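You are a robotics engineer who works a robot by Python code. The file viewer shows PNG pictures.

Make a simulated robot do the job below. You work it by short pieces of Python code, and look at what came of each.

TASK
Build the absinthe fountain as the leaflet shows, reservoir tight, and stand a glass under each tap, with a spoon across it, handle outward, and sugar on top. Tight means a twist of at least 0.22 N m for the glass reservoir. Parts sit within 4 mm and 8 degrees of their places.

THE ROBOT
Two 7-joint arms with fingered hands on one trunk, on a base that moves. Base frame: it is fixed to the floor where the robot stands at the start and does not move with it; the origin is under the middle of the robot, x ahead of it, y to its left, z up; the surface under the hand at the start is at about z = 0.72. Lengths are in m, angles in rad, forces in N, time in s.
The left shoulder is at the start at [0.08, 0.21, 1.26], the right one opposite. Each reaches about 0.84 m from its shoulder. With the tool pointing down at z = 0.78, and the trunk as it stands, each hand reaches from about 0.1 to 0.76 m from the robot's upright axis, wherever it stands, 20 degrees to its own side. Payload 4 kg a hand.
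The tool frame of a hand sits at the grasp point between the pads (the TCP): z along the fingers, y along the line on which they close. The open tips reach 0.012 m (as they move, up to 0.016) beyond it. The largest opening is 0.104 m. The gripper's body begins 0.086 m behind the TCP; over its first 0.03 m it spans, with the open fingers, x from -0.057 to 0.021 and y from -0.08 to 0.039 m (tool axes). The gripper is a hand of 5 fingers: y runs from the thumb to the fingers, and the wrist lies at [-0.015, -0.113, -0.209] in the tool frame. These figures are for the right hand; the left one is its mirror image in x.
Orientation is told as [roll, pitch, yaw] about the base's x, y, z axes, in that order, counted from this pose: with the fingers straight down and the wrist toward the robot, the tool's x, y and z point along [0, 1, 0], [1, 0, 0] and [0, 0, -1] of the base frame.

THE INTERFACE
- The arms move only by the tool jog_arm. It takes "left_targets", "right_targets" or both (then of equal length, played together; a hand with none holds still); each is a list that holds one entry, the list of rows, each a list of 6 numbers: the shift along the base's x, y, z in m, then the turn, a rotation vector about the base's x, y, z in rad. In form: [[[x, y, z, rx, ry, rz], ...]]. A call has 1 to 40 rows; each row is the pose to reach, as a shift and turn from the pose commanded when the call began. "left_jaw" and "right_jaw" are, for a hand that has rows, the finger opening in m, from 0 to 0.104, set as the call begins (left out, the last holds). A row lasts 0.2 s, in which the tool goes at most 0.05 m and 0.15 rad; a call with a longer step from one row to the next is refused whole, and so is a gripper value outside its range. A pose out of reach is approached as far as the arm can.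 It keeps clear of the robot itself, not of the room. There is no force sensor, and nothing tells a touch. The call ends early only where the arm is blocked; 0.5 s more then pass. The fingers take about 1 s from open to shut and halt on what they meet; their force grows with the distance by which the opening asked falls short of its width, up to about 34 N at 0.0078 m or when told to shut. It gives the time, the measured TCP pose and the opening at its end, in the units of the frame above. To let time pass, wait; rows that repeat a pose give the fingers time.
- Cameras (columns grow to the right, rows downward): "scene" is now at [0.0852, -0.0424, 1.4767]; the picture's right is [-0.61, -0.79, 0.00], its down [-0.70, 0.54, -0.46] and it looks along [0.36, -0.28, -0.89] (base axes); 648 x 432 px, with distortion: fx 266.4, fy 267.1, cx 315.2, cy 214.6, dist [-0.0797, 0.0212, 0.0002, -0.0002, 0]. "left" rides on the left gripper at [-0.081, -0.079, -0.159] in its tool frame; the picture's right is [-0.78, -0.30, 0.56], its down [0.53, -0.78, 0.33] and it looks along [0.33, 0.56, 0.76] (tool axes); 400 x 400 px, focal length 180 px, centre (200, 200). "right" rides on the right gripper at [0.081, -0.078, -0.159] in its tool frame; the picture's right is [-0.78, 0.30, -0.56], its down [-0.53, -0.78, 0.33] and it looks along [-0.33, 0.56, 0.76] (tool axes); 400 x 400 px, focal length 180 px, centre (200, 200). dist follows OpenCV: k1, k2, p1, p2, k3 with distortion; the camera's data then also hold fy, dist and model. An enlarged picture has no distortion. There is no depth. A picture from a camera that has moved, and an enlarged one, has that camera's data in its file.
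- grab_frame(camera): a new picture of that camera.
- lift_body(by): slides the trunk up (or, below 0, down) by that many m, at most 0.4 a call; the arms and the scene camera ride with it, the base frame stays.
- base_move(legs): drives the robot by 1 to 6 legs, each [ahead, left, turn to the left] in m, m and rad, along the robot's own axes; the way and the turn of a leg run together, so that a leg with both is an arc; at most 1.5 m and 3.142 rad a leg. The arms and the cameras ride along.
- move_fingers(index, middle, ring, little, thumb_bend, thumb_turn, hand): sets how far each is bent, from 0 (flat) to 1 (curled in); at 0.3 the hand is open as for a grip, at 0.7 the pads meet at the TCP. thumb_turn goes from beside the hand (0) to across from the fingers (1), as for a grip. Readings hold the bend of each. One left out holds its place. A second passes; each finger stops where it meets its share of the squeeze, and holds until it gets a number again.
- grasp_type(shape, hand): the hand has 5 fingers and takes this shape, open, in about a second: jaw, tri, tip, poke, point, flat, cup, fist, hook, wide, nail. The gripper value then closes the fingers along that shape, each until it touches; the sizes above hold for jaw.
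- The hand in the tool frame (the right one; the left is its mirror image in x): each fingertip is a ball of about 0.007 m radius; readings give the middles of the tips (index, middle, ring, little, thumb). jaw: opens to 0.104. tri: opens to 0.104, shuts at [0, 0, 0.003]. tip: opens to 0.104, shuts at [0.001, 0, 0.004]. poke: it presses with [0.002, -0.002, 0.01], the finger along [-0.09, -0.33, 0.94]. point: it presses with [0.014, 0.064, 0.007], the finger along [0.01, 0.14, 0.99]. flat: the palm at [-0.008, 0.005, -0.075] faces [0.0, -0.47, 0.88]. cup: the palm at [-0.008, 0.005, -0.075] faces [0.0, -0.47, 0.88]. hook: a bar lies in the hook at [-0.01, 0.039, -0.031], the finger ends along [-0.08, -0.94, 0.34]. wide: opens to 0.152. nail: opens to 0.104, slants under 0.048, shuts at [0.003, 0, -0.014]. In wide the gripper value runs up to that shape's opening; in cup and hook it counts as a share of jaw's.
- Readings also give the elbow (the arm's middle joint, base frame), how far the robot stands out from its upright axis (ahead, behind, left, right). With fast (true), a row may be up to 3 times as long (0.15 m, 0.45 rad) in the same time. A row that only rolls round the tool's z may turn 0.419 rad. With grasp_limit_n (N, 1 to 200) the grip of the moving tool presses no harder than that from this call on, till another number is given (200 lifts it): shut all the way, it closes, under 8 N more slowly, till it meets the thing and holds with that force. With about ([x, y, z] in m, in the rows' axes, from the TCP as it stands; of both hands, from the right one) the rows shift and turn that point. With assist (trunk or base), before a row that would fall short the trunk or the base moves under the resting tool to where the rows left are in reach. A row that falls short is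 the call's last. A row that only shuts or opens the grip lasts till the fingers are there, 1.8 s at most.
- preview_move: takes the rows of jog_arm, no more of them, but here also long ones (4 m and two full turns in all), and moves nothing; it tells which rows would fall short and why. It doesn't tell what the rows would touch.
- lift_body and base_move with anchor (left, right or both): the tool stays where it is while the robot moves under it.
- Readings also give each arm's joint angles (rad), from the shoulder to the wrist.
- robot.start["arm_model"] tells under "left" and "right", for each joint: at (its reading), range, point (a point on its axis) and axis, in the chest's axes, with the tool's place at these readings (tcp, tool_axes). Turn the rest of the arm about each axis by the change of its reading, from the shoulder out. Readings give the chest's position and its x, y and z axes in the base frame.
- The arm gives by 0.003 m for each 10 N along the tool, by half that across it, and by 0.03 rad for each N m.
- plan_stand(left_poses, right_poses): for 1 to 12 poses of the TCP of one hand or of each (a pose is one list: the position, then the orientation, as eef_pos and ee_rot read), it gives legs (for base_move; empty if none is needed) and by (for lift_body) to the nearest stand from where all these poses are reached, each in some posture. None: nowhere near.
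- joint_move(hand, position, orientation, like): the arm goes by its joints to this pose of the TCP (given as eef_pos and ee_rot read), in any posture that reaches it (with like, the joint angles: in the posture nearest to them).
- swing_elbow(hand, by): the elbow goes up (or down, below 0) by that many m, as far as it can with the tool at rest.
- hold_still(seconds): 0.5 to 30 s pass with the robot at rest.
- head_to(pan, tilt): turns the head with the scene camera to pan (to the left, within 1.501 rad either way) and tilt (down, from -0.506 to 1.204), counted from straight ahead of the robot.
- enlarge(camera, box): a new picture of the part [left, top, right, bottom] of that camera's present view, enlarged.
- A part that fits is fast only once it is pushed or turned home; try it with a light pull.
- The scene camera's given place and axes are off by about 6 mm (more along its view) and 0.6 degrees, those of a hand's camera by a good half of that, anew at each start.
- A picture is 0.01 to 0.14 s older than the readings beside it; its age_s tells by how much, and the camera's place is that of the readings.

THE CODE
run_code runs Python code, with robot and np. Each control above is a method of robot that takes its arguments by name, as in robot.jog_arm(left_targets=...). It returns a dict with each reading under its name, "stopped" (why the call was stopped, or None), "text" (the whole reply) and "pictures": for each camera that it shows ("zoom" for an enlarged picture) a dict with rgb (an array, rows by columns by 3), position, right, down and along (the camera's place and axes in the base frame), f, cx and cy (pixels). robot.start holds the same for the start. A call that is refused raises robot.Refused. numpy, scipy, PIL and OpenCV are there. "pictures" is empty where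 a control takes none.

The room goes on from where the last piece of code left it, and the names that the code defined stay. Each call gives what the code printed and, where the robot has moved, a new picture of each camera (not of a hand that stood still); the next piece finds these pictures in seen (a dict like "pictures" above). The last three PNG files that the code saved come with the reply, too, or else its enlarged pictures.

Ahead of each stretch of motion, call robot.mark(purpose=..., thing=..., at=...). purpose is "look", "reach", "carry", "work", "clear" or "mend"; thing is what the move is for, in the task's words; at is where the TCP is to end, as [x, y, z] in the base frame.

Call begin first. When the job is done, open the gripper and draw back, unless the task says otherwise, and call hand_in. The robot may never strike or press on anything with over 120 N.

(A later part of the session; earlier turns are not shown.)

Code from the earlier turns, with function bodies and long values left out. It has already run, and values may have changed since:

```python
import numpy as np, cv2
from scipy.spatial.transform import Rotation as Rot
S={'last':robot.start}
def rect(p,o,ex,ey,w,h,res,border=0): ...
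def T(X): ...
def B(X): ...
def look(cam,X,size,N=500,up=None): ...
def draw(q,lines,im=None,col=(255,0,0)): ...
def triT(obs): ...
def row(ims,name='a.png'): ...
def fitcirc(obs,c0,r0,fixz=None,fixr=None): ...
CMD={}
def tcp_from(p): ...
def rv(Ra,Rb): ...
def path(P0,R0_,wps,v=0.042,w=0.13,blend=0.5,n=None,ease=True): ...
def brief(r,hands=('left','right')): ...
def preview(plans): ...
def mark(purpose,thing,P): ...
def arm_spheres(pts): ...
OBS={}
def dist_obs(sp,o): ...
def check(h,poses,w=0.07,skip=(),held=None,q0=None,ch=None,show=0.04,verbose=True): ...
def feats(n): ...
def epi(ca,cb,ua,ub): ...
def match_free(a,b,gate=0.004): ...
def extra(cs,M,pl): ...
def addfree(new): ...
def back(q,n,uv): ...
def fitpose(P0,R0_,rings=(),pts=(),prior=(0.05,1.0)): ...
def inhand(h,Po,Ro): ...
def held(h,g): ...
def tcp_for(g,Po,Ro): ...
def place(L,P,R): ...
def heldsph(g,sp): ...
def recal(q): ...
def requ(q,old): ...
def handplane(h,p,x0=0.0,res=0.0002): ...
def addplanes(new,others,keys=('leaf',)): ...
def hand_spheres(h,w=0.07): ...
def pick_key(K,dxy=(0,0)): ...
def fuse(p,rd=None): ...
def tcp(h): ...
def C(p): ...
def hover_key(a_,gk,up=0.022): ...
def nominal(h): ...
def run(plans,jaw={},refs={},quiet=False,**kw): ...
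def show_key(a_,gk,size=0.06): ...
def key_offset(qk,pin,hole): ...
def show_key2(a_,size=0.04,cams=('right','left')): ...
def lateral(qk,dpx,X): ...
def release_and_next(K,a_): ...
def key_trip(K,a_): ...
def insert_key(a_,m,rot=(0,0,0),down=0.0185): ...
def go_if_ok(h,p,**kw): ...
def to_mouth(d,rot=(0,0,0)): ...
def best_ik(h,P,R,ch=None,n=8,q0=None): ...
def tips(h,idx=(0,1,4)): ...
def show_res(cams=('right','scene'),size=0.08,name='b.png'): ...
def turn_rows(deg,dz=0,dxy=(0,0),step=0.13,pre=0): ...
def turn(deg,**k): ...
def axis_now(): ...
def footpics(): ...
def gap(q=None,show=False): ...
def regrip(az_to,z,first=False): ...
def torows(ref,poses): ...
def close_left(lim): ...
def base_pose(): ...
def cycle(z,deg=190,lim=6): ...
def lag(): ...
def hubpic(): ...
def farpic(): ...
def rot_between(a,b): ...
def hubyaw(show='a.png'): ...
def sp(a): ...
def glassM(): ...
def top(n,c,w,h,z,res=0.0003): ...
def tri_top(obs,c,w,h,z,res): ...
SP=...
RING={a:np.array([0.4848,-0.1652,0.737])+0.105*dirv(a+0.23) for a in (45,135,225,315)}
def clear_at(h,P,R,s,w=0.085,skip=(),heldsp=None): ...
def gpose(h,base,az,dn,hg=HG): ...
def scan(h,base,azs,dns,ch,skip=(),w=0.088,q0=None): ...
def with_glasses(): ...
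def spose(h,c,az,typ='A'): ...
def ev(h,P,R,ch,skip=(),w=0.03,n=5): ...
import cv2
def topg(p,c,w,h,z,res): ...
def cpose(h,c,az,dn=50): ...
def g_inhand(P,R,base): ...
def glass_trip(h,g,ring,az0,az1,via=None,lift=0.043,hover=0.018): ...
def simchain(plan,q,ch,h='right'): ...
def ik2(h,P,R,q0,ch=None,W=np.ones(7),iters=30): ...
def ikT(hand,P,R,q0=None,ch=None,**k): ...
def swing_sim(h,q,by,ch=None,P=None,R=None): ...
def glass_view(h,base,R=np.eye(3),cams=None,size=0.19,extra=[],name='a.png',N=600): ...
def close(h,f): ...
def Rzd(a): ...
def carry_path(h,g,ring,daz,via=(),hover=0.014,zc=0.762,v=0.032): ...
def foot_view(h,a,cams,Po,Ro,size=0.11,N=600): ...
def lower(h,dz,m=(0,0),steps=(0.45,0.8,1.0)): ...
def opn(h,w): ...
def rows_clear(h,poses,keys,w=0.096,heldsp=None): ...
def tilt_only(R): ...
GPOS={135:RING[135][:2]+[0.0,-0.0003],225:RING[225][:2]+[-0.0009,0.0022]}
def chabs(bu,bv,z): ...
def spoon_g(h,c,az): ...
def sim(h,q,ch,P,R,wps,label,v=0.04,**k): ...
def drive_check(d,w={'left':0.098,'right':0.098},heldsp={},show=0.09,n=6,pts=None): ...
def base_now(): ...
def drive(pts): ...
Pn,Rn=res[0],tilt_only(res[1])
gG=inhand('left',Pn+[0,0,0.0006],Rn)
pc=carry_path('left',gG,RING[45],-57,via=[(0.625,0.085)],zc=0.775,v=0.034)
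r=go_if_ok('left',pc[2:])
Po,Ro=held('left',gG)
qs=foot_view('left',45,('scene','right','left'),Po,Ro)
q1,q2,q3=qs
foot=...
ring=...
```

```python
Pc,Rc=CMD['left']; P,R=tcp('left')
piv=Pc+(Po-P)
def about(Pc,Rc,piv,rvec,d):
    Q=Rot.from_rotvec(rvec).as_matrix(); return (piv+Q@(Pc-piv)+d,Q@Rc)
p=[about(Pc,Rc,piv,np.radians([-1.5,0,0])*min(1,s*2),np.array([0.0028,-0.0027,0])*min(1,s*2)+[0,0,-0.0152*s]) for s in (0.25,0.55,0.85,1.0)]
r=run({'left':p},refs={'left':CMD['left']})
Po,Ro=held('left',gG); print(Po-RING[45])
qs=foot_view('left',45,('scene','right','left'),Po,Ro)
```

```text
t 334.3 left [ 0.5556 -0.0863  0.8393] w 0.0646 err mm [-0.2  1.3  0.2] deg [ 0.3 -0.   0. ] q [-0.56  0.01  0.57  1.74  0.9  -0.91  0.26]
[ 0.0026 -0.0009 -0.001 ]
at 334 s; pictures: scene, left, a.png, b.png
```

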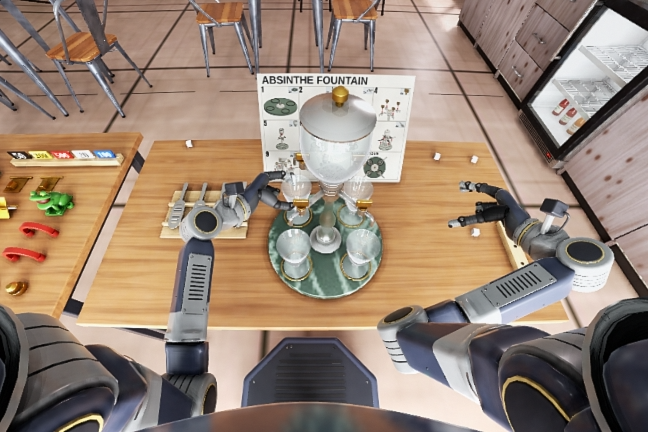

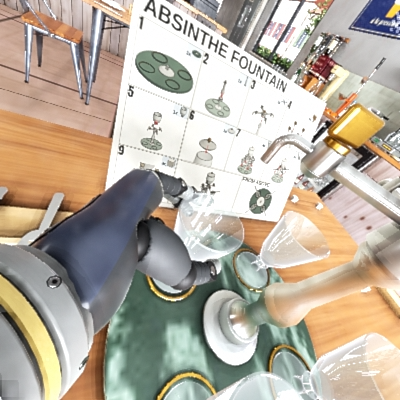

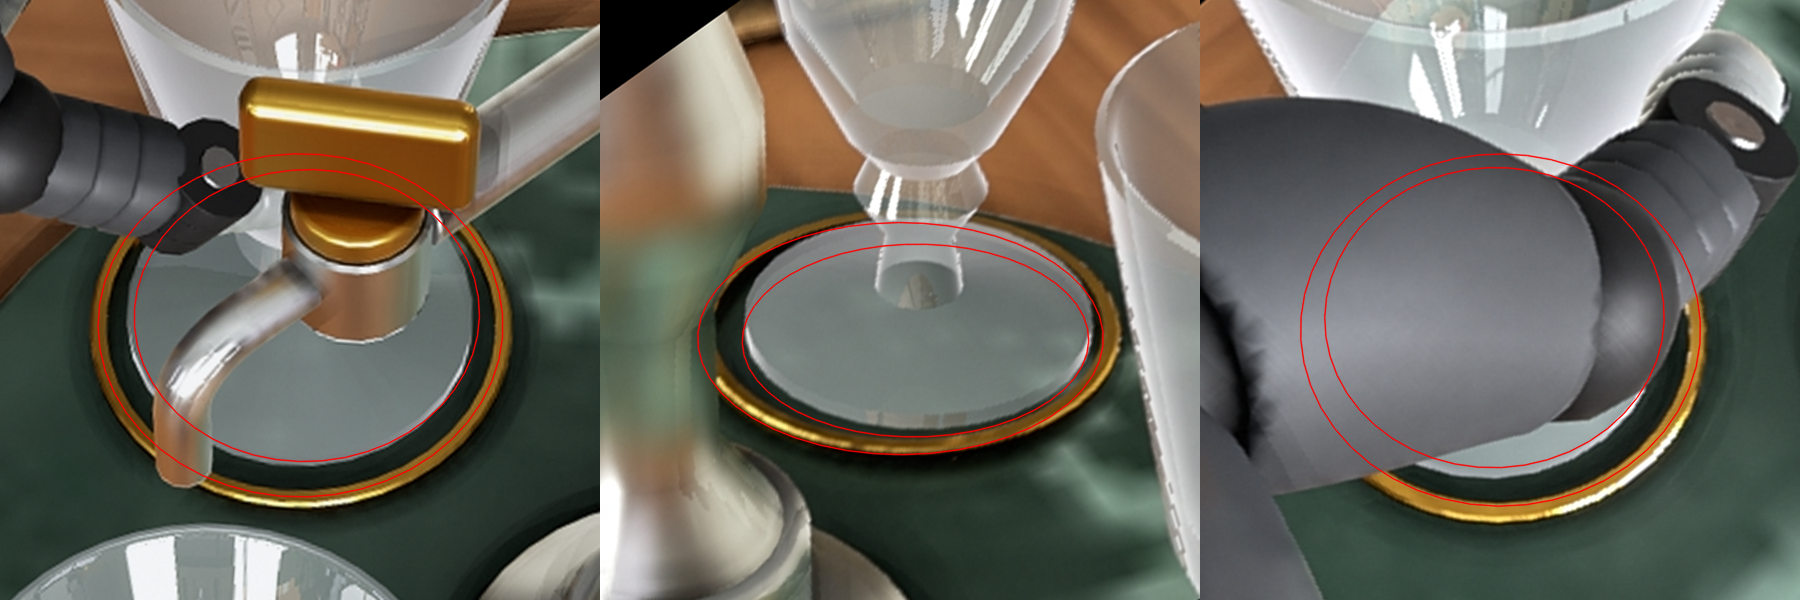

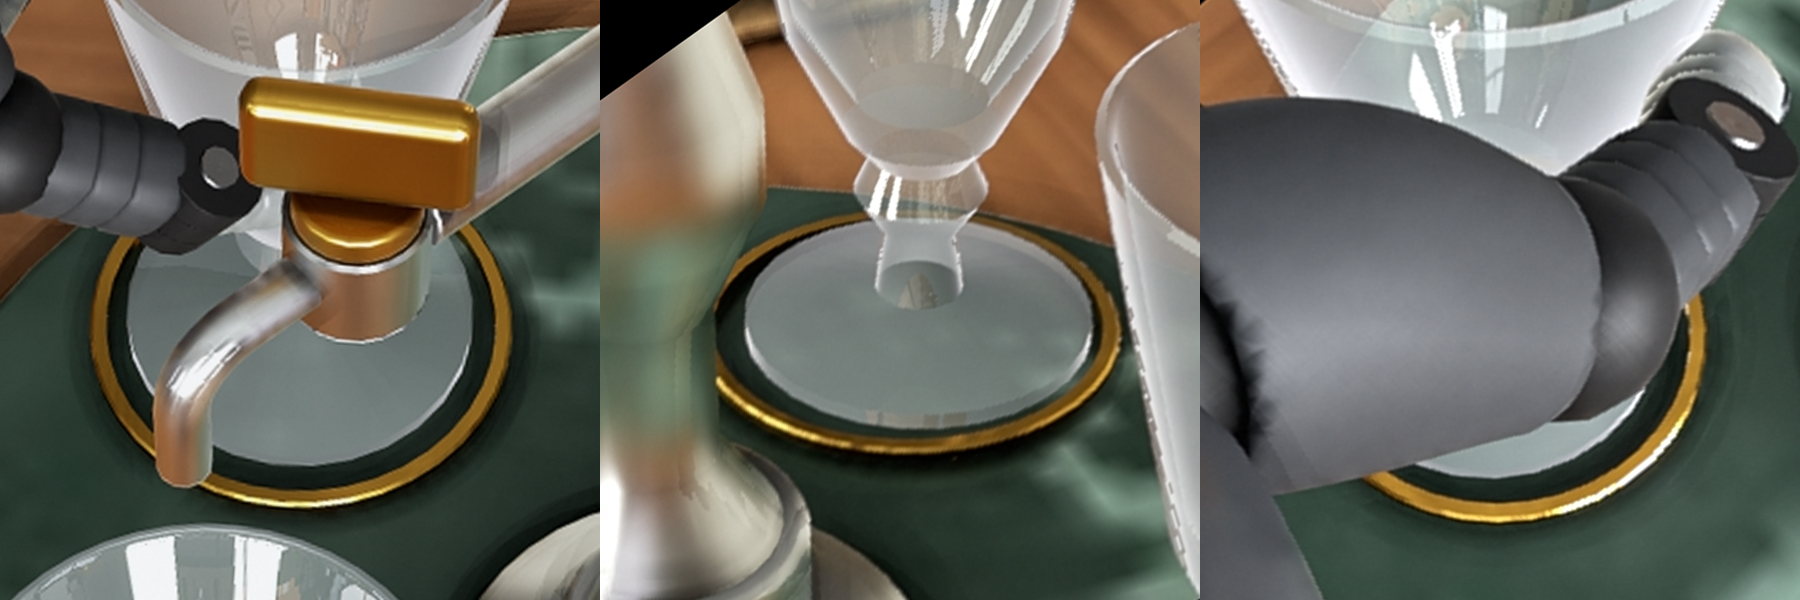

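```python
m=lateral(qs[:2],[0,-8],RING[45])
r=lower('left',0.0018,np.clip(m,-0.002,0.002),steps=(0.3,1.0))
mark('clear','glass',CMD['left'][0]-0.07*CMD['left'][1][:,2])
r=opn('left',0.1)
OBS['G45']=('cyl',RING[45][:2].copy(),0.037,0.737,0.864)
qs=foot_view('left',45,('scene','right','left'),RING[45],np.eye(3))
```

```text
lateral mm [-1.6758 -0.1607] cond 1.7
t 335.4 left [ 0.5543 -0.0874  0.838 ] w 0.0646 err mm [0.2 0.3 0.7] deg [ 0.4 -0.1 -0. ] q [-0.56  0.    0.57  1.75  0.9  -0.9   0.25]
t 336.9 left [ 0.5537 -0.0861  0.8372] w 0.0972 err mm [-0.4  1.7 -0. ] deg [ 0.3 -0.   0. ] q [-0.56  0.    0.57  1.74  0.9  -0.9   0.25]
at 337 s; pictures: scene, left, a.png, b.png
```

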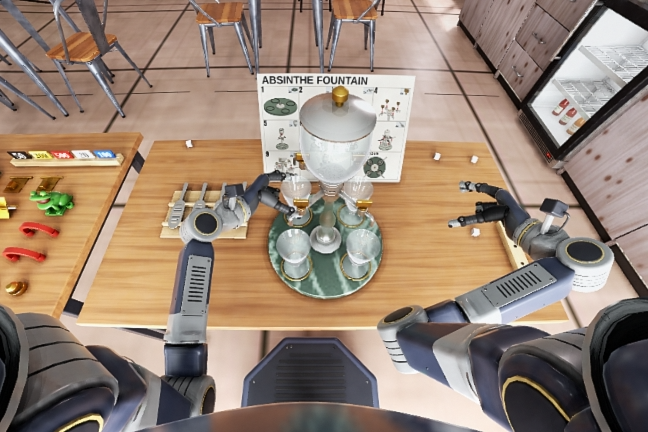

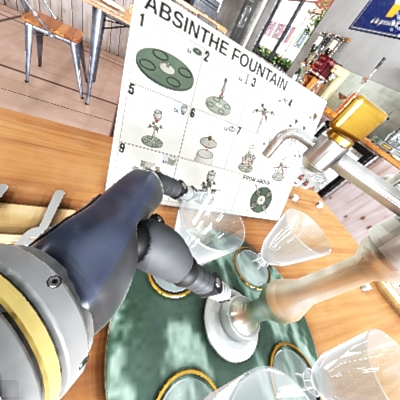

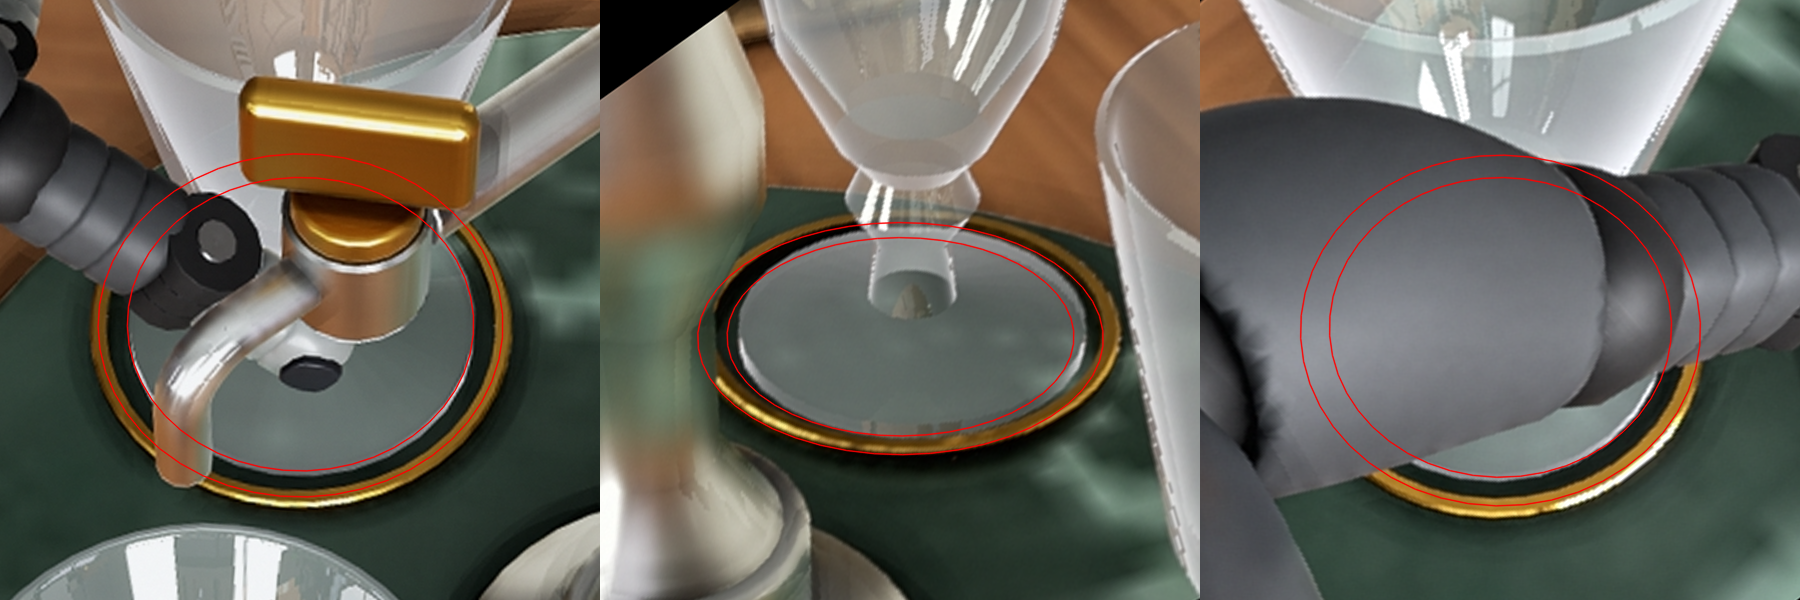

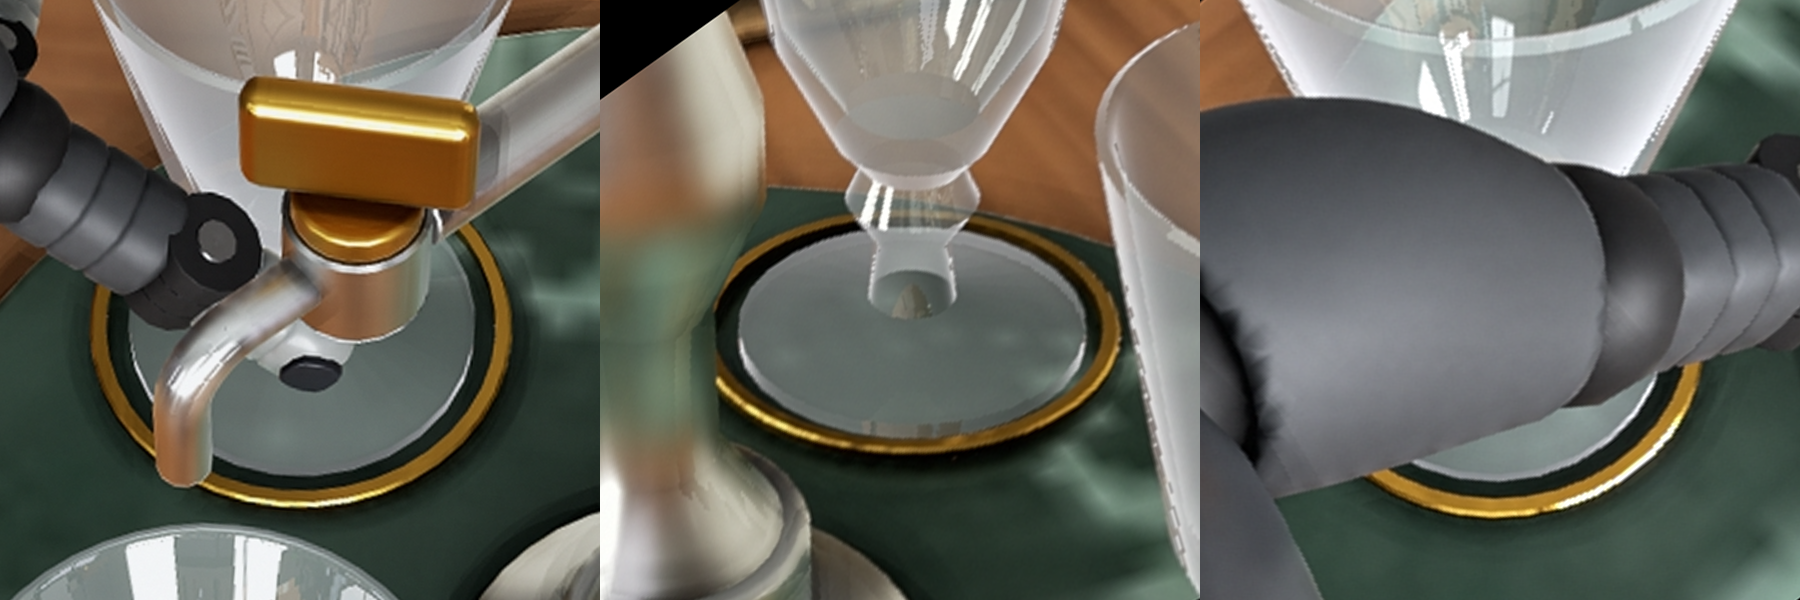

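```python
GPOS[45]=RING[45][:2]+[0.0004,-0.0003]
P,R=tcp('left')
p1=path(P,R,[(P-0.04*R[:,2]+0.004*R[:,1],R),(P-0.10*R[:,2]+0.004*R[:,1],R)],v=0.035)
Ps,Rs=spose('left',SP['s4'][0],SP['s4'][1])
p2=path(*p1[-1],[(Ps+[-0.015,0.01,0.085],None),(Ps+[0,0,0.03],Rs)],v=0.035,w=0.14)
rows_clear('left',p1,['G45','G135','column','spout45'],0.098)
rows_clear('left',p2,['G45','leaflet','spoons'],0.06)
q=check('left',p1,w=0.098); check('left',p2,q0=q,w=0.06,show=0.07)
preview({'left':p1+p2})
```

```text
G45 [7, 16, 34, 55, 62]
G135 [38, 44, 52, 64, 70]
column [49, 71, 97, 120, 128]
spout45 [82, 91, 92, 99, 103]
G45 [56, 65, 84, 105, 121, 127, 131, 135, 131, 126, 122, 117, 113, 109, 105, 101, 97, 92, 88, 87]
leaflet [150, 133, 113, 100, 94, 90, 86, 81, 77, 74, 70, 67, 65, 63, 61, 60, 58, 58, 57, 57]
spoons [117, 105, 89, 73, 64, 61, 61, 55, 50, 45, 41, 37, 33, 30, 27, 24, 22, 21, 19, 19]
left 5 rows; ik err 0.000 max dq 0.12 marg 0.71 | end q=[-0.36  0.11  0.74  1.84  0.96 -1.3   0.17] ep=0.000 er=0.00 marg=0.71 elbow=[0.15 0.07 0.85] wrist=[0.4  0.17 0.97]
   near: ['G45/hand 8mm r0 s0', 'G135/hand 38mm r0 s17']
left 20 rows; ik err 0.000 max dq 0.14 marg 0.24 | end q=[ 0.15  0.89  0.14  0.73  0.53 -1.76 -1.76] ep=0.000 er=0.00 marg=0.24 elbow=[0.36 0.12 0.95] wrist=[0.65 0.19 0.98]
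   near: ['spoons/hand 20mm r19 s16', 'table/hand 38mm r19 s16', 'G45/hand 57mm r0 s16', 'leaflet/hand 57mm r19 s4']
25 rows: every row is in reach
left fingertips at the last pose, as now bent (base frame): [[0.572, -0.24, 0.766], [0.586, -0.25, 0.766], [0.629, -0.2, 0.828], [0.639, -0.204, 0.832], [0.629, -0.143, 0.768]]
at 337 s; pictures: scene
```

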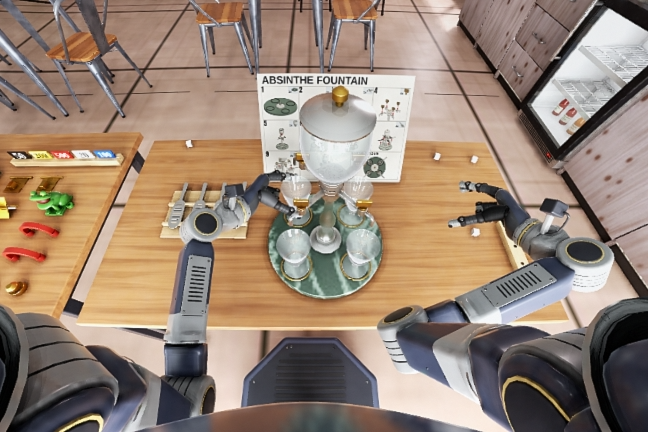

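```python
def spoonM():
    t=np.linspace(0,2*np.pi,61); n=2.8
    x=0.047*np.sign(np.cos(t))*np.abs(np.cos(t))**(2/n); y=0.018*np.sign(np.sin(t))*np.abs(np.sin(t))**(2/n)
    L=[np.c_[x,y,0*x],np.array([[0.047,0.0042,0],[0.107,0.0058,0],[0.111,0.004,0],[0.1125,0,0],[0.111,-0.004,0],[0.107,-0.0058,0],[0.047,-0.0042,0]])]
    L+=[np.array([[0,-0.0115,0],[0,0.0115,0]]),np.array([[0.03,-0.007,0],[0.03,0.007,0]]),np.array([[-0.03,-0.007,0],[-0.03,0.007,0]])]
    return L
SM=spoonM()
def spoon_view(Po,Ro,cams,size=0.17,N=700,extra=[],off=0.03,name='a.png'):
    X=Po+Ro@np.array([off,0,0]); L=place(SM,Po,Ro)+extra
    qs=[look(c,X,size,N) for c in cams]; row([draw(q,L) for q in qs],name); return qs
r=run({'left':p1})
mark('reach','spoon',Ps)
r=run({'left':p2},jaw={'left':0.032},refs={'left':CMD['left']})
print(np.array(r['left_fingertips']))
qs=spoon_view(SP['s4'][0],Rzd(SP['s4'][1]),('left','scene'),extra=tips('left'))
row([q['rgb'] for q in qs],'b.png')
```

```text
t 338.4 left [0.5448 0.0024 0.8862] w 0.0972 err mm [0.4 1.2 1. ] deg [ 0. -0.  0.] q [-0.34  0.1   0.72  1.84  0.97 -1.31  0.17]
t 342.7 left [0.6283 0.0749 0.7691] w 0.0334 err mm [-0.9 -0.4 -0.9] deg [ 0.2  0.1 -0.4] q [ 0.15  0.88  0.14  0.75  0.53 -1.78 -1.76]
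[[-0.0079  0.0231  0.003 ]
 [ 0.009   0.0224  0.0036]
 [ 0.0254 -0.0074 -0.055 ]
 [ 0.0351 -0.0091 -0.0619]
 [-0.0007 -0.024   0.0021]]
at 343 s; pictures: scene, left, a.png, b.png
```

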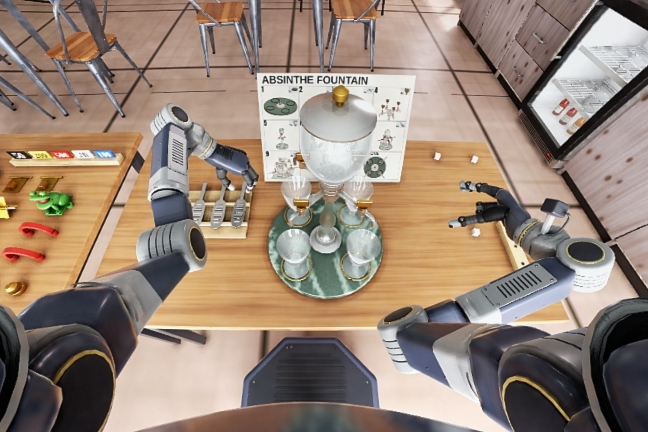

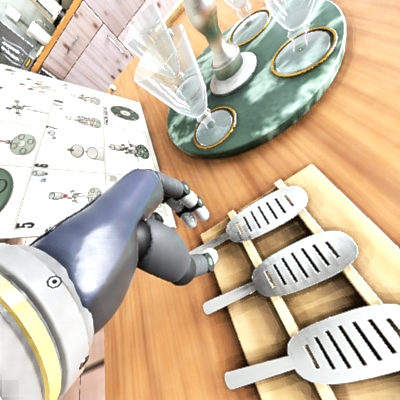

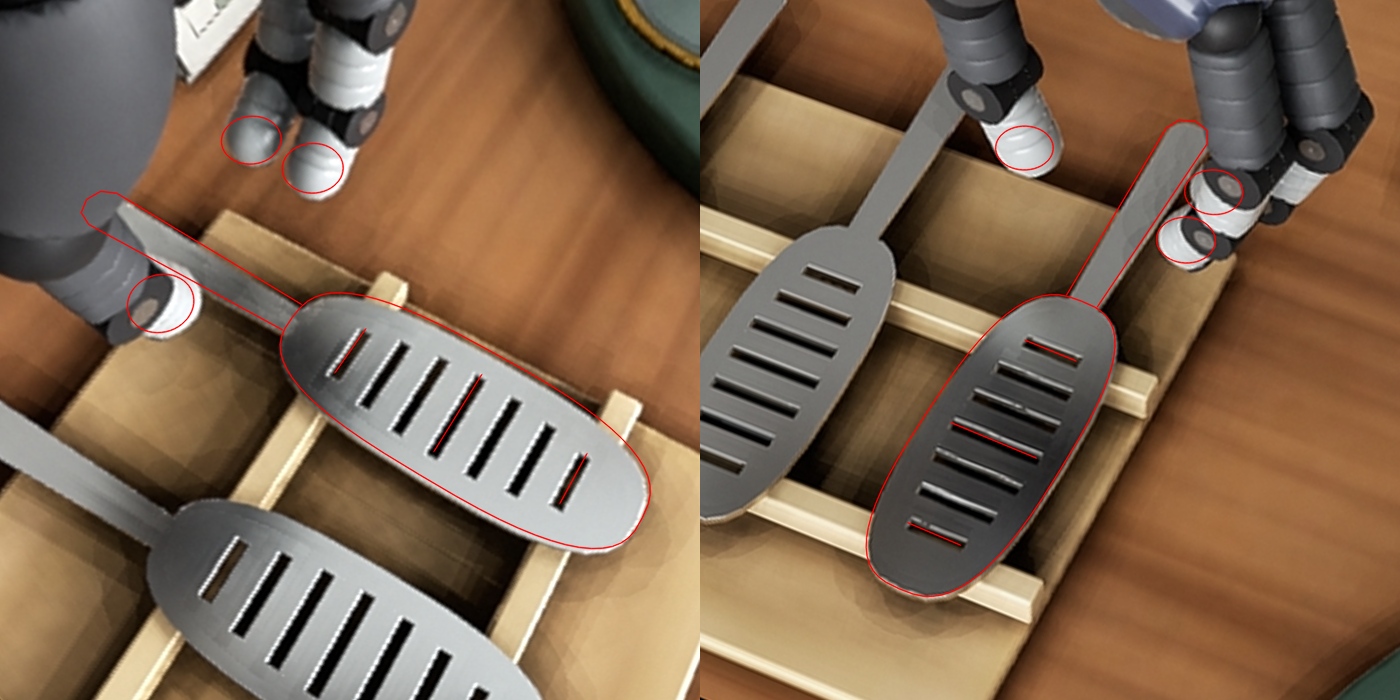

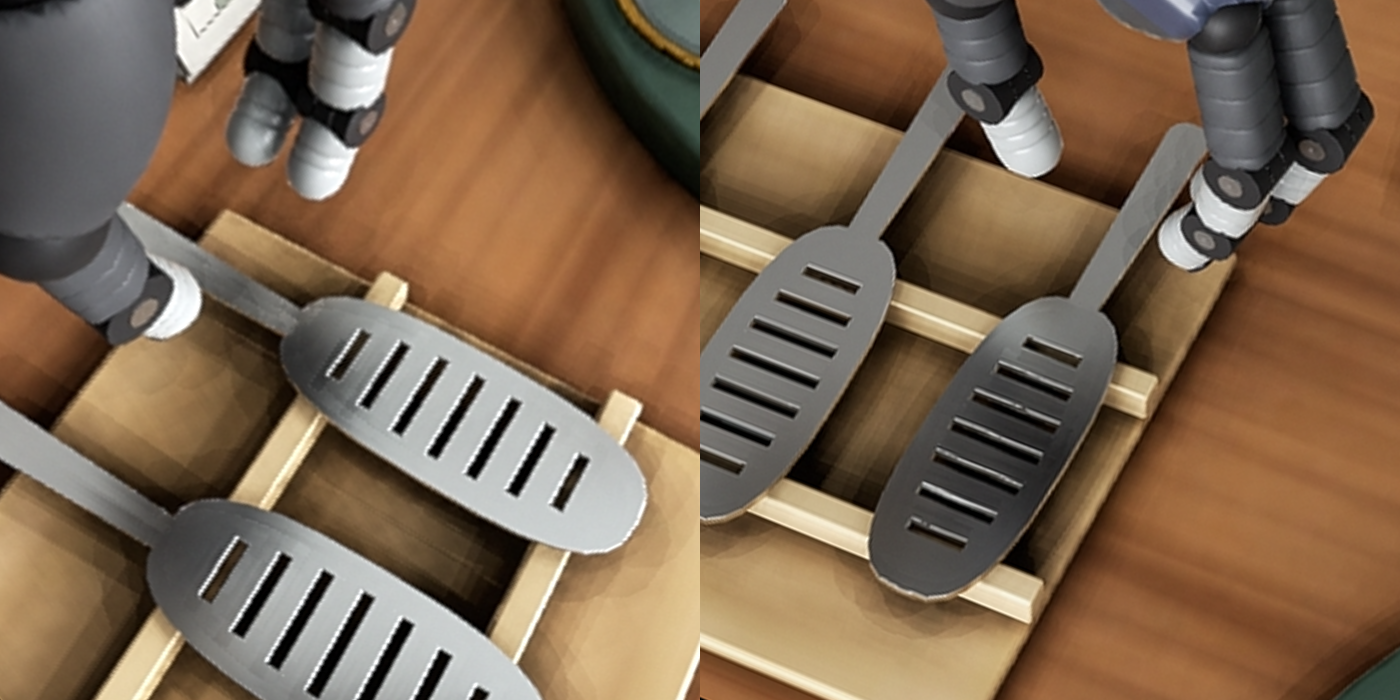

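```python
qa,qb=qs
for a,b in [((456,416),(295,441)),((347,354),(353,351)),((570,482),(238,534))]:
    print(triT([(qa,a),(qb,b)]))
X=SP['s3'][0]+np.array([0.0,0,0]); 
q1=look('left',SP['s3'][0]+[0.06,0,0],0.05,600); q2=look('scene',SP['s4'][0]+[-0.04,0,0],0.04,600)
row([q1['rgb'],q2['rgb']],'a.png'); print(tcp('left')[0], T(np.array(S['last']['left_eef_pos'])))
```

```text
(array([0.5656, 0.077 , 0.7364]), array([0.5143, 0.5143]))
(array([0.5962, 0.0762, 0.7358]), array([0.4881, 0.4881]))
(array([0.5358, 0.0776, 0.7363]), array([0.7985, 0.7985]))
[0.6283 0.0749 0.7691] [0.6282 0.0744 0.7691]
at 343 s; pictures: a.png
```

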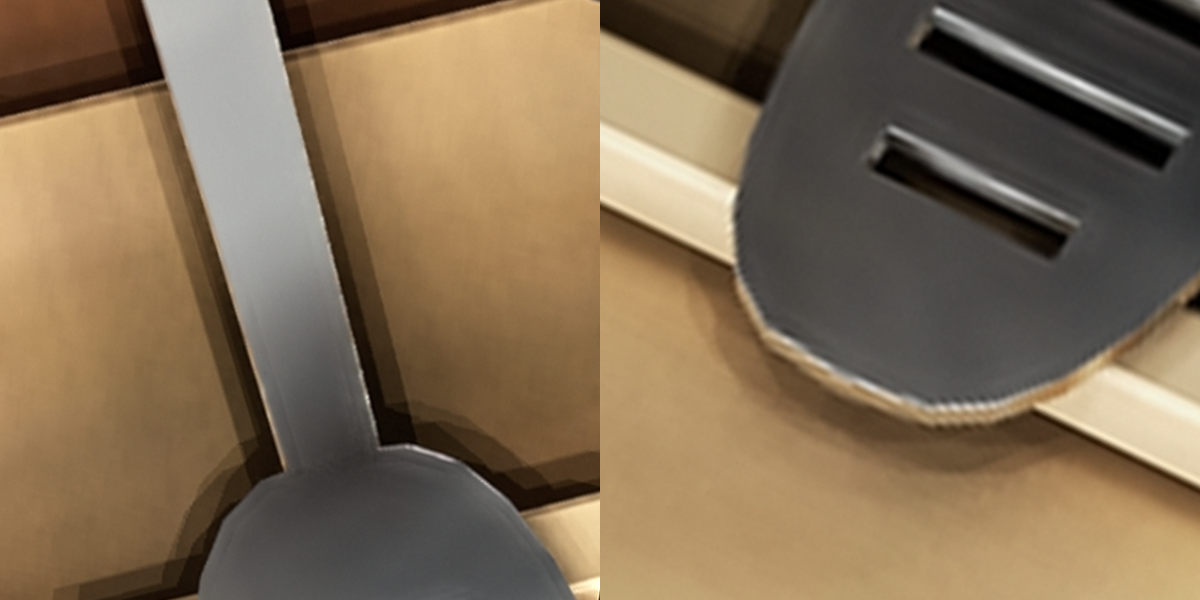

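```python
SP['s4']=(np.array([0.5655,0.0770,0.737]),-1.4)
for k in ('s1','s2','s3'): SP[k]=(np.r_[SP[k][0][:2]+[0.0002,0.0002],0.737],SP[k][1])
Ps,Rs=spose('left',SP['s4'][0],SP['s4'][1])
P,R=tcp('left'); p=path(P,R,[(Ps,Rs)],v=0.014)
r=run({'left':p},refs={'left':(P,R)},jaw={'left':0.024})
print(np.array(r['left_fingertips'])[[0,1,4]])
qs=spoon_view(SP['s4'][0],Rzd(SP['s4'][1]),('left','scene'),extra=tips('left'),size=0.08,off=0.064,N=600)
P,R=tcp('left'); print([np.round(P+R@np.array(t)-SP['s4'][0],4) for t in np.array(r['left_fingertips'])[[0,1,4]]])
```

```text
t 344.1 left [0.6314 0.0762 0.7397] w 0.0272 err mm [2.  0.7 0.7] deg [-0.   0.3  0.1] q [ 0.16  0.88  0.13  0.65  0.52 -1.7  -1.8 ]
[[-0.0082  0.0191  0.0038]
 [ 0.0088  0.0191  0.0038]
 [ 0.     -0.0203  0.0024]]
[array([ 0.0573, -0.0198, -0.0011]), array([ 0.0743, -0.0201, -0.0012]), array([0.0664, 0.0195, 0.0003])]
at 344 s; pictures: scene, left, a.png
```

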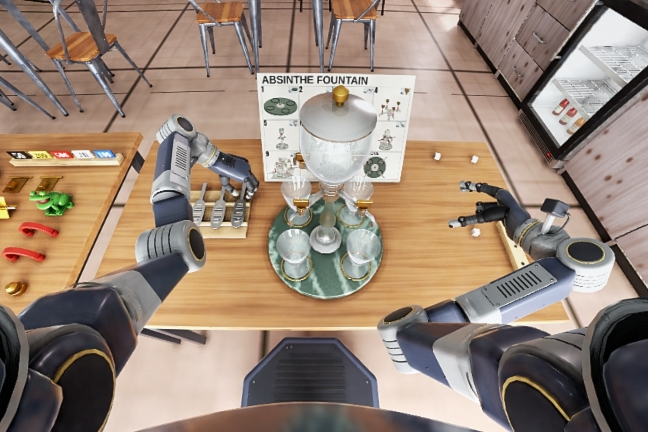

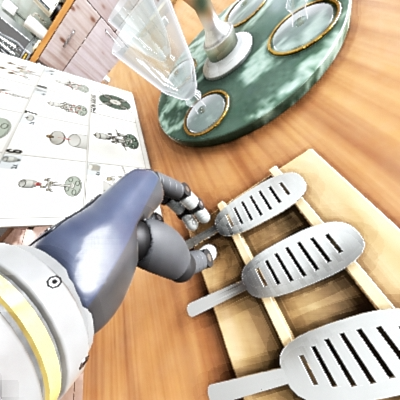

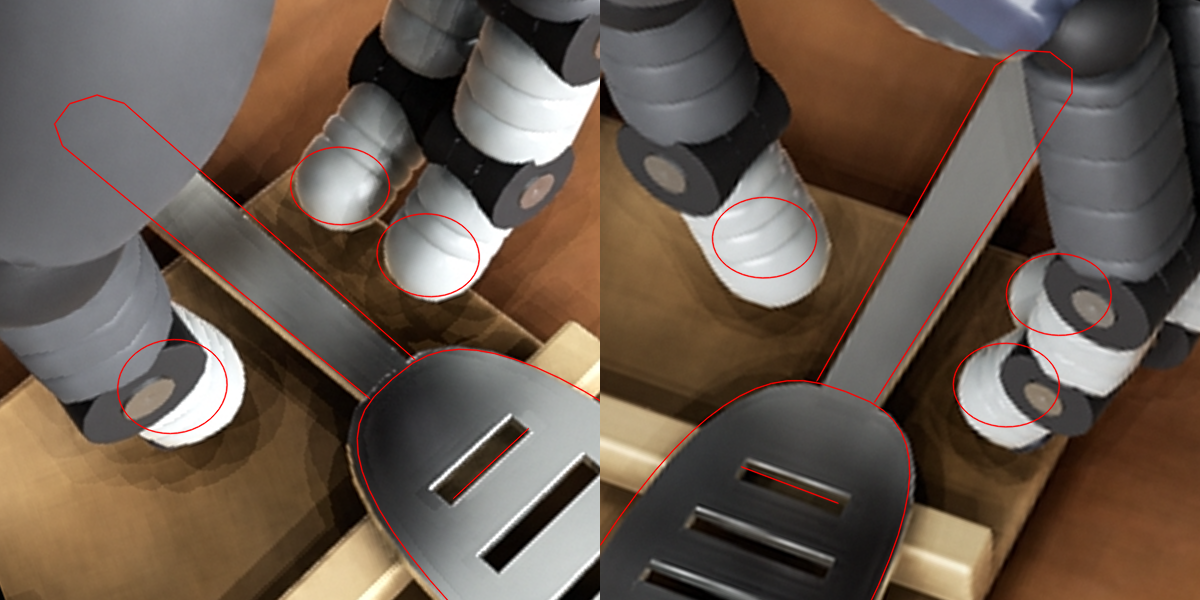

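```python
r=close('left',12)
qs=spoon_view(SP['s4'][0],Rzd(SP['s4'][1]),('left','scene'),extra=tips('left'))
gS=inhand('left',SP['s4'][0],Rzd(SP['s4'][1])); print(gS[0])
```

```text
t 345.6 left [0.6315 0.0761 0.7398] w 0.0055 err mm [2.  0.6 0.8] deg [-0.1  0.2  0.2] q [ 0.16  0.88  0.13  0.66  0.52 -1.7  -1.8 ]
[[-0.0081  0.0089  0.0031]
 [ 0.0071  0.006   0.0041]
 [-0.0002 -0.0132  0.0032]]
[-0.066   0.0004  0.0031]
at 346 s; pictures: scene, left, a.png
```

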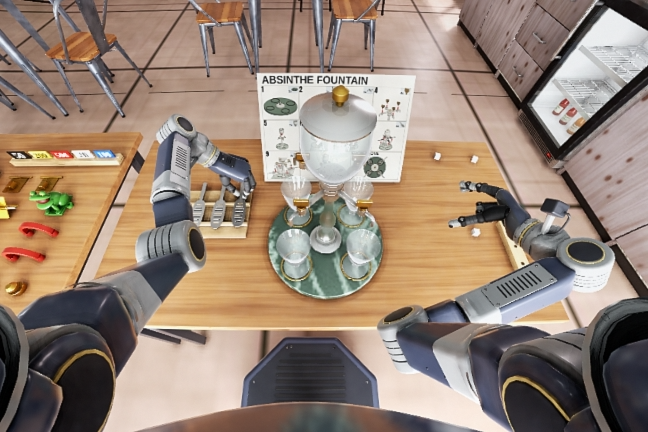

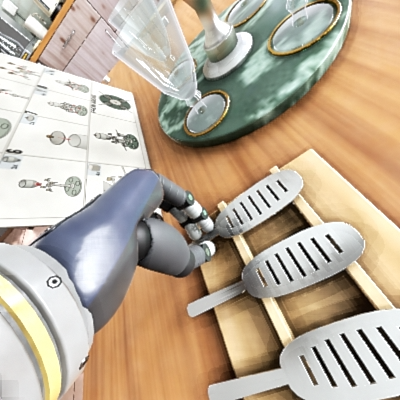

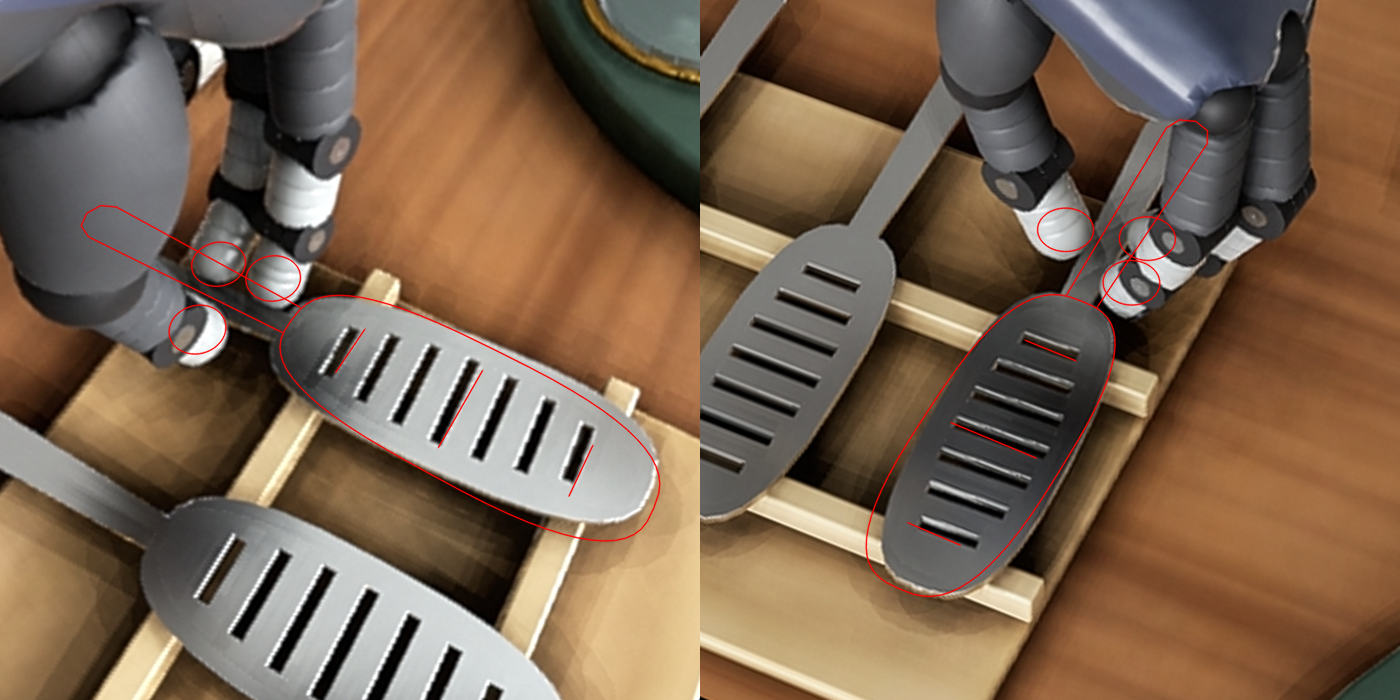

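```python
q=look('left',SP['s3'][0]+[0.03,0,0],0.2,900)
def spoon_rect(q,Po,Ro,res=0.00015):
    return rect(q,B(Po+Ro@np.array([-0.055,0.025,0])),B(Ro[:,0]),B(-Ro[:,1]),0.175,0.05,res)
im=np.ascontiguousarray(spoon_rect(q,SP['s3'][0],Rzd(SP['s3'][1])))
q2=look('scene',SP['s3'][0]+[0.03,0,0],0.2,900); im2=np.ascontiguousarray(spoon_rect(q2,SP['s3'][0],Rzd(SP['s3'][1])))
for I in (im,im2):
    for x in np.arange(-0.05,0.116,0.01):
        X=int(round((x+0.055)/0.00015)); cv2.line(I,(X,0),(X,12),(255,0,0),1); cv2.putText(I,'%d'%round(x*1e3),(X-8,26),0,0.4,(255,0,0),1)
row([np.vstack([im,im2])],'a.png')
```

```text
at 346 s; pictures: a.png
```

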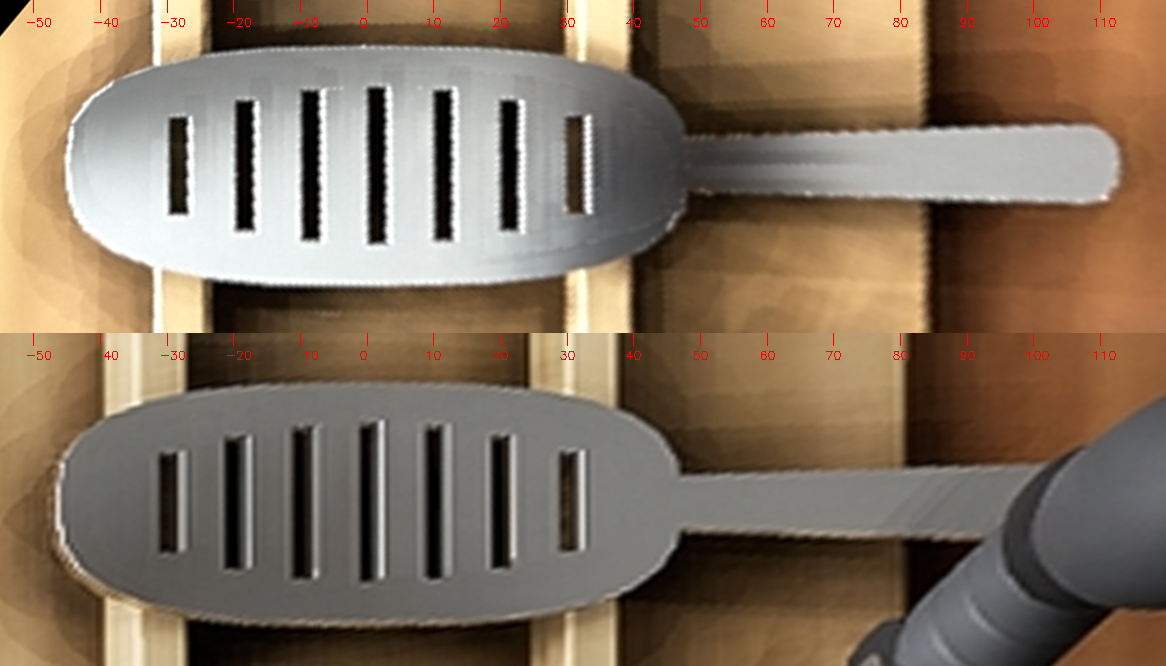

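```python
from scipy.ndimage import map_coordinates, gaussian_filter
from scipy.optimize import minimize
SLOT={0:0.0118,1:0.0113,2:0.0098,3:0.0073}
def blade(t):
    return np.c_[0.0467*np.sign(np.cos(t))*np.abs(np.cos(t))**(2/3),0.018*np.sign(np.sin(t))*np.abs(np.sin(t))**(2/3),0*t]
tt=np.linspace(0,2*np.pi,721); bb=blade(tt); ss=np.r_[0,np.cumsum(np.linalg.norm(np.diff(bb,axis=0),axis=1))]
bo=np.array([np.interp(np.linspace(0,ss[-1],121),ss,bb[:,i]) for i in range(3)]).T
SM=[bo,np.array([[0.0465,0.0042,0],[0.107,0.0058,0],[0.1102,0.004,0],[0.1115,0,0],[0.1102,-0.004,0],[0.107,-0.0058,0],[0.0465,-0.0042,0]])]
for i in (-3,0,3):
    l=SLOT[abs(i)]; x=0.01*i; SM.append(np.array([[x-0.0019,-l,0],[x+0.0019,-l,0],[x+0.0019,l,0],[x-0.0019,l,0],[x-0.0019,-l,0]]))
EP=[];ET=[]
for i in range(120):
    if bo[i,0]<0.042: EP.append(bo[i]); ET.append((bo[i+1]-bo[i-1 if i else -2]))
for i in range(-3,4):
    l=SLOT[abs(i)]
    for s_ in (-1,1):
        for y in np.linspace(-l+0.002,l-0.002,4): EP.append([0.01*i+s_*0.0019,y,0]); ET.append([0,1,0])
        for dx in (-0.0006,0.0006): EP.append([0.01*i+dx,s_*l,0]); ET.append([1,0,0])
EP=np.array(EP,float); ET=np.array(ET,float); ET/=np.linalg.norm(ET,axis=1)[:,None]
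def projT(q,X):
    d=X-T(q['position']); z=d@T(q['along'])
    return np.c_[q['cx']+q['f']*(d@T(q['right']))/z,q['cy']+q['f']*(d@T(q['down']))/z]
def edgefit(qs,P0,R0,EP,ET,free=(1,1,1,1,1,1),starts=None,sig=(5,2.5,1.5),vis=None,prior=0.0):
    free=np.array(free,bool); sc=np.array([1e-3]*3+[np.radians(1.5)]*3)
    def posex(x):
        f=np.zeros(6); f[free]=x; f=f*sc; return P0+f[:3],Rot.from_rotvec(f[3:]).as_matrix()@R0
    best=None; G={}
    for s in sig:
        G[s]=[(np.stack([gaussian_filter(q['rgb'][...,c].astype(float),s,order=(0,1))*s for c in range(3)]),np.stack([gaussian_filter(q['rgb'][...,c].astype(float),s,order=(1,0))*s for c in range(3)])) for q in qs]
    def score(x,s):
        P,R=posex(x); X=P+EP@R.T; tot=0
        for j,(q,(gx,gy)) in enumerate(zip(qs,G[s])):
            uv=projT(q,X); t=projT(q,X+1e-3*ET@R.T)-uv; t/=np.linalg.norm(t,axis=1)[:,None]; c=[uv[:,1],uv[:,0]]
            g=np.sqrt(sum((map_coordinates(gx[k],c,order=1)*t[:,1]-map_coordinates(gy[k],c,order=1)*t[:,0])**2 for k in range(3))/3)
            w=np.tanh(g/18)
            if vis is not None: w=w*vis[j]
            tot+=w.mean()
        return -tot+prior*np.sum(x**2)
    for x0 in (starts if starts is not None else [np.zeros(6)]):
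        x=np.array(x0,float)[free]
        for s in sig: x=minimize(score,x,args=(s,),method='BFGS',options=dict(eps=0.03,gtol=1e-4,maxiter=60)).x
        v=score(x,sig[-1])
        if best is None or v<best[0]: best=(v,x)
    P,R=posex(best[1]); print('edgefit score %.2f'%(-best[0]/len(qs)),'dP mm',np.round((P-P0)*1e3,1)); return P,R
def ypr(R):
    return np.round([np.degrees(np.arctan2(R[1,0],R[0,0])),np.degrees(np.arcsin(R[2,0])),np.degrees(np.arcsin(R[2,1]))],1)
def spoon_fit(Po,Ro,cams,free=(1,1,1,1,1,1),wide=False,extra=[],size=0.15,N=640,name='a.png'):
    X=Po+Ro@np.array([0.015,0,0]); qs=[look(c,X,size,N) for c in cams]
    st=[np.zeros(6)]
    if wide: st+=[np.r_[Ro@np.array([0,y,0]),0,0,-y*0.6]+np.r_[0,0,z,Ro@np.array([0,z*0.6,0])] for y in (-4,0,4) for z in (-5,0,4)]
    P,R=edgefit(qs,Po,Ro,EP,ET,free,st)
    print('spoon',P.round(4),'yaw,handle-up,roll',ypr(R))
    row([draw(q,place(SM,P,R)+extra) for q in qs],name); return P,R,qs
Pf,Rf,qs=spoon_fit(SP['s4'][0]+[0.001,-0.002,0],Rzd(3),('left','scene'),name='b.png')
gS=inhand('left',Pf,Rf)
mark('carry','spoon',spose('left',RING[45]+[0,0,0.1295],45)[0])
Pc,Rc=CMD['left']; r=run({'left':[(Pc+[0,0,z],Rc) for z in (0.008,0.024,0.04)]},refs={'left':CMD['left']})
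print(np.array(r['left_fingertips'])[[0,1,4]])
Pf,Rf,qs=spoon_fit(*held('left',gS),('left','scene'),wide=True)
```

```text
edgefit score 0.77 dP mm [ 1.   0.7 -0.6]
spoon [0.5675 0.0757 0.7364] yaw,handle-up,roll [ 2.8 -1.6  0.2]
t 346.7 left [0.6308 0.0746 0.7798] w 0.0002 err mm [ 1.3 -0.8  0.8] deg [0.1 0.3 0.2] q [ 0.15  0.89  0.14  0.76  0.53 -1.8  -1.73]
[[-0.008   0.0032  0.0044]
 [ 0.009   0.0017  0.0043]
 [-0.0001 -0.0048  0.001 ]]
edgefit score 0.42 dP mm [  2.3   5.6 -14.1]
spoon [0.5691 0.0799 0.7625] yaw,handle-up,roll [ -8.2 -29.7   7.9]
at 347 s; pictures: scene, left, b.png, a.png
```

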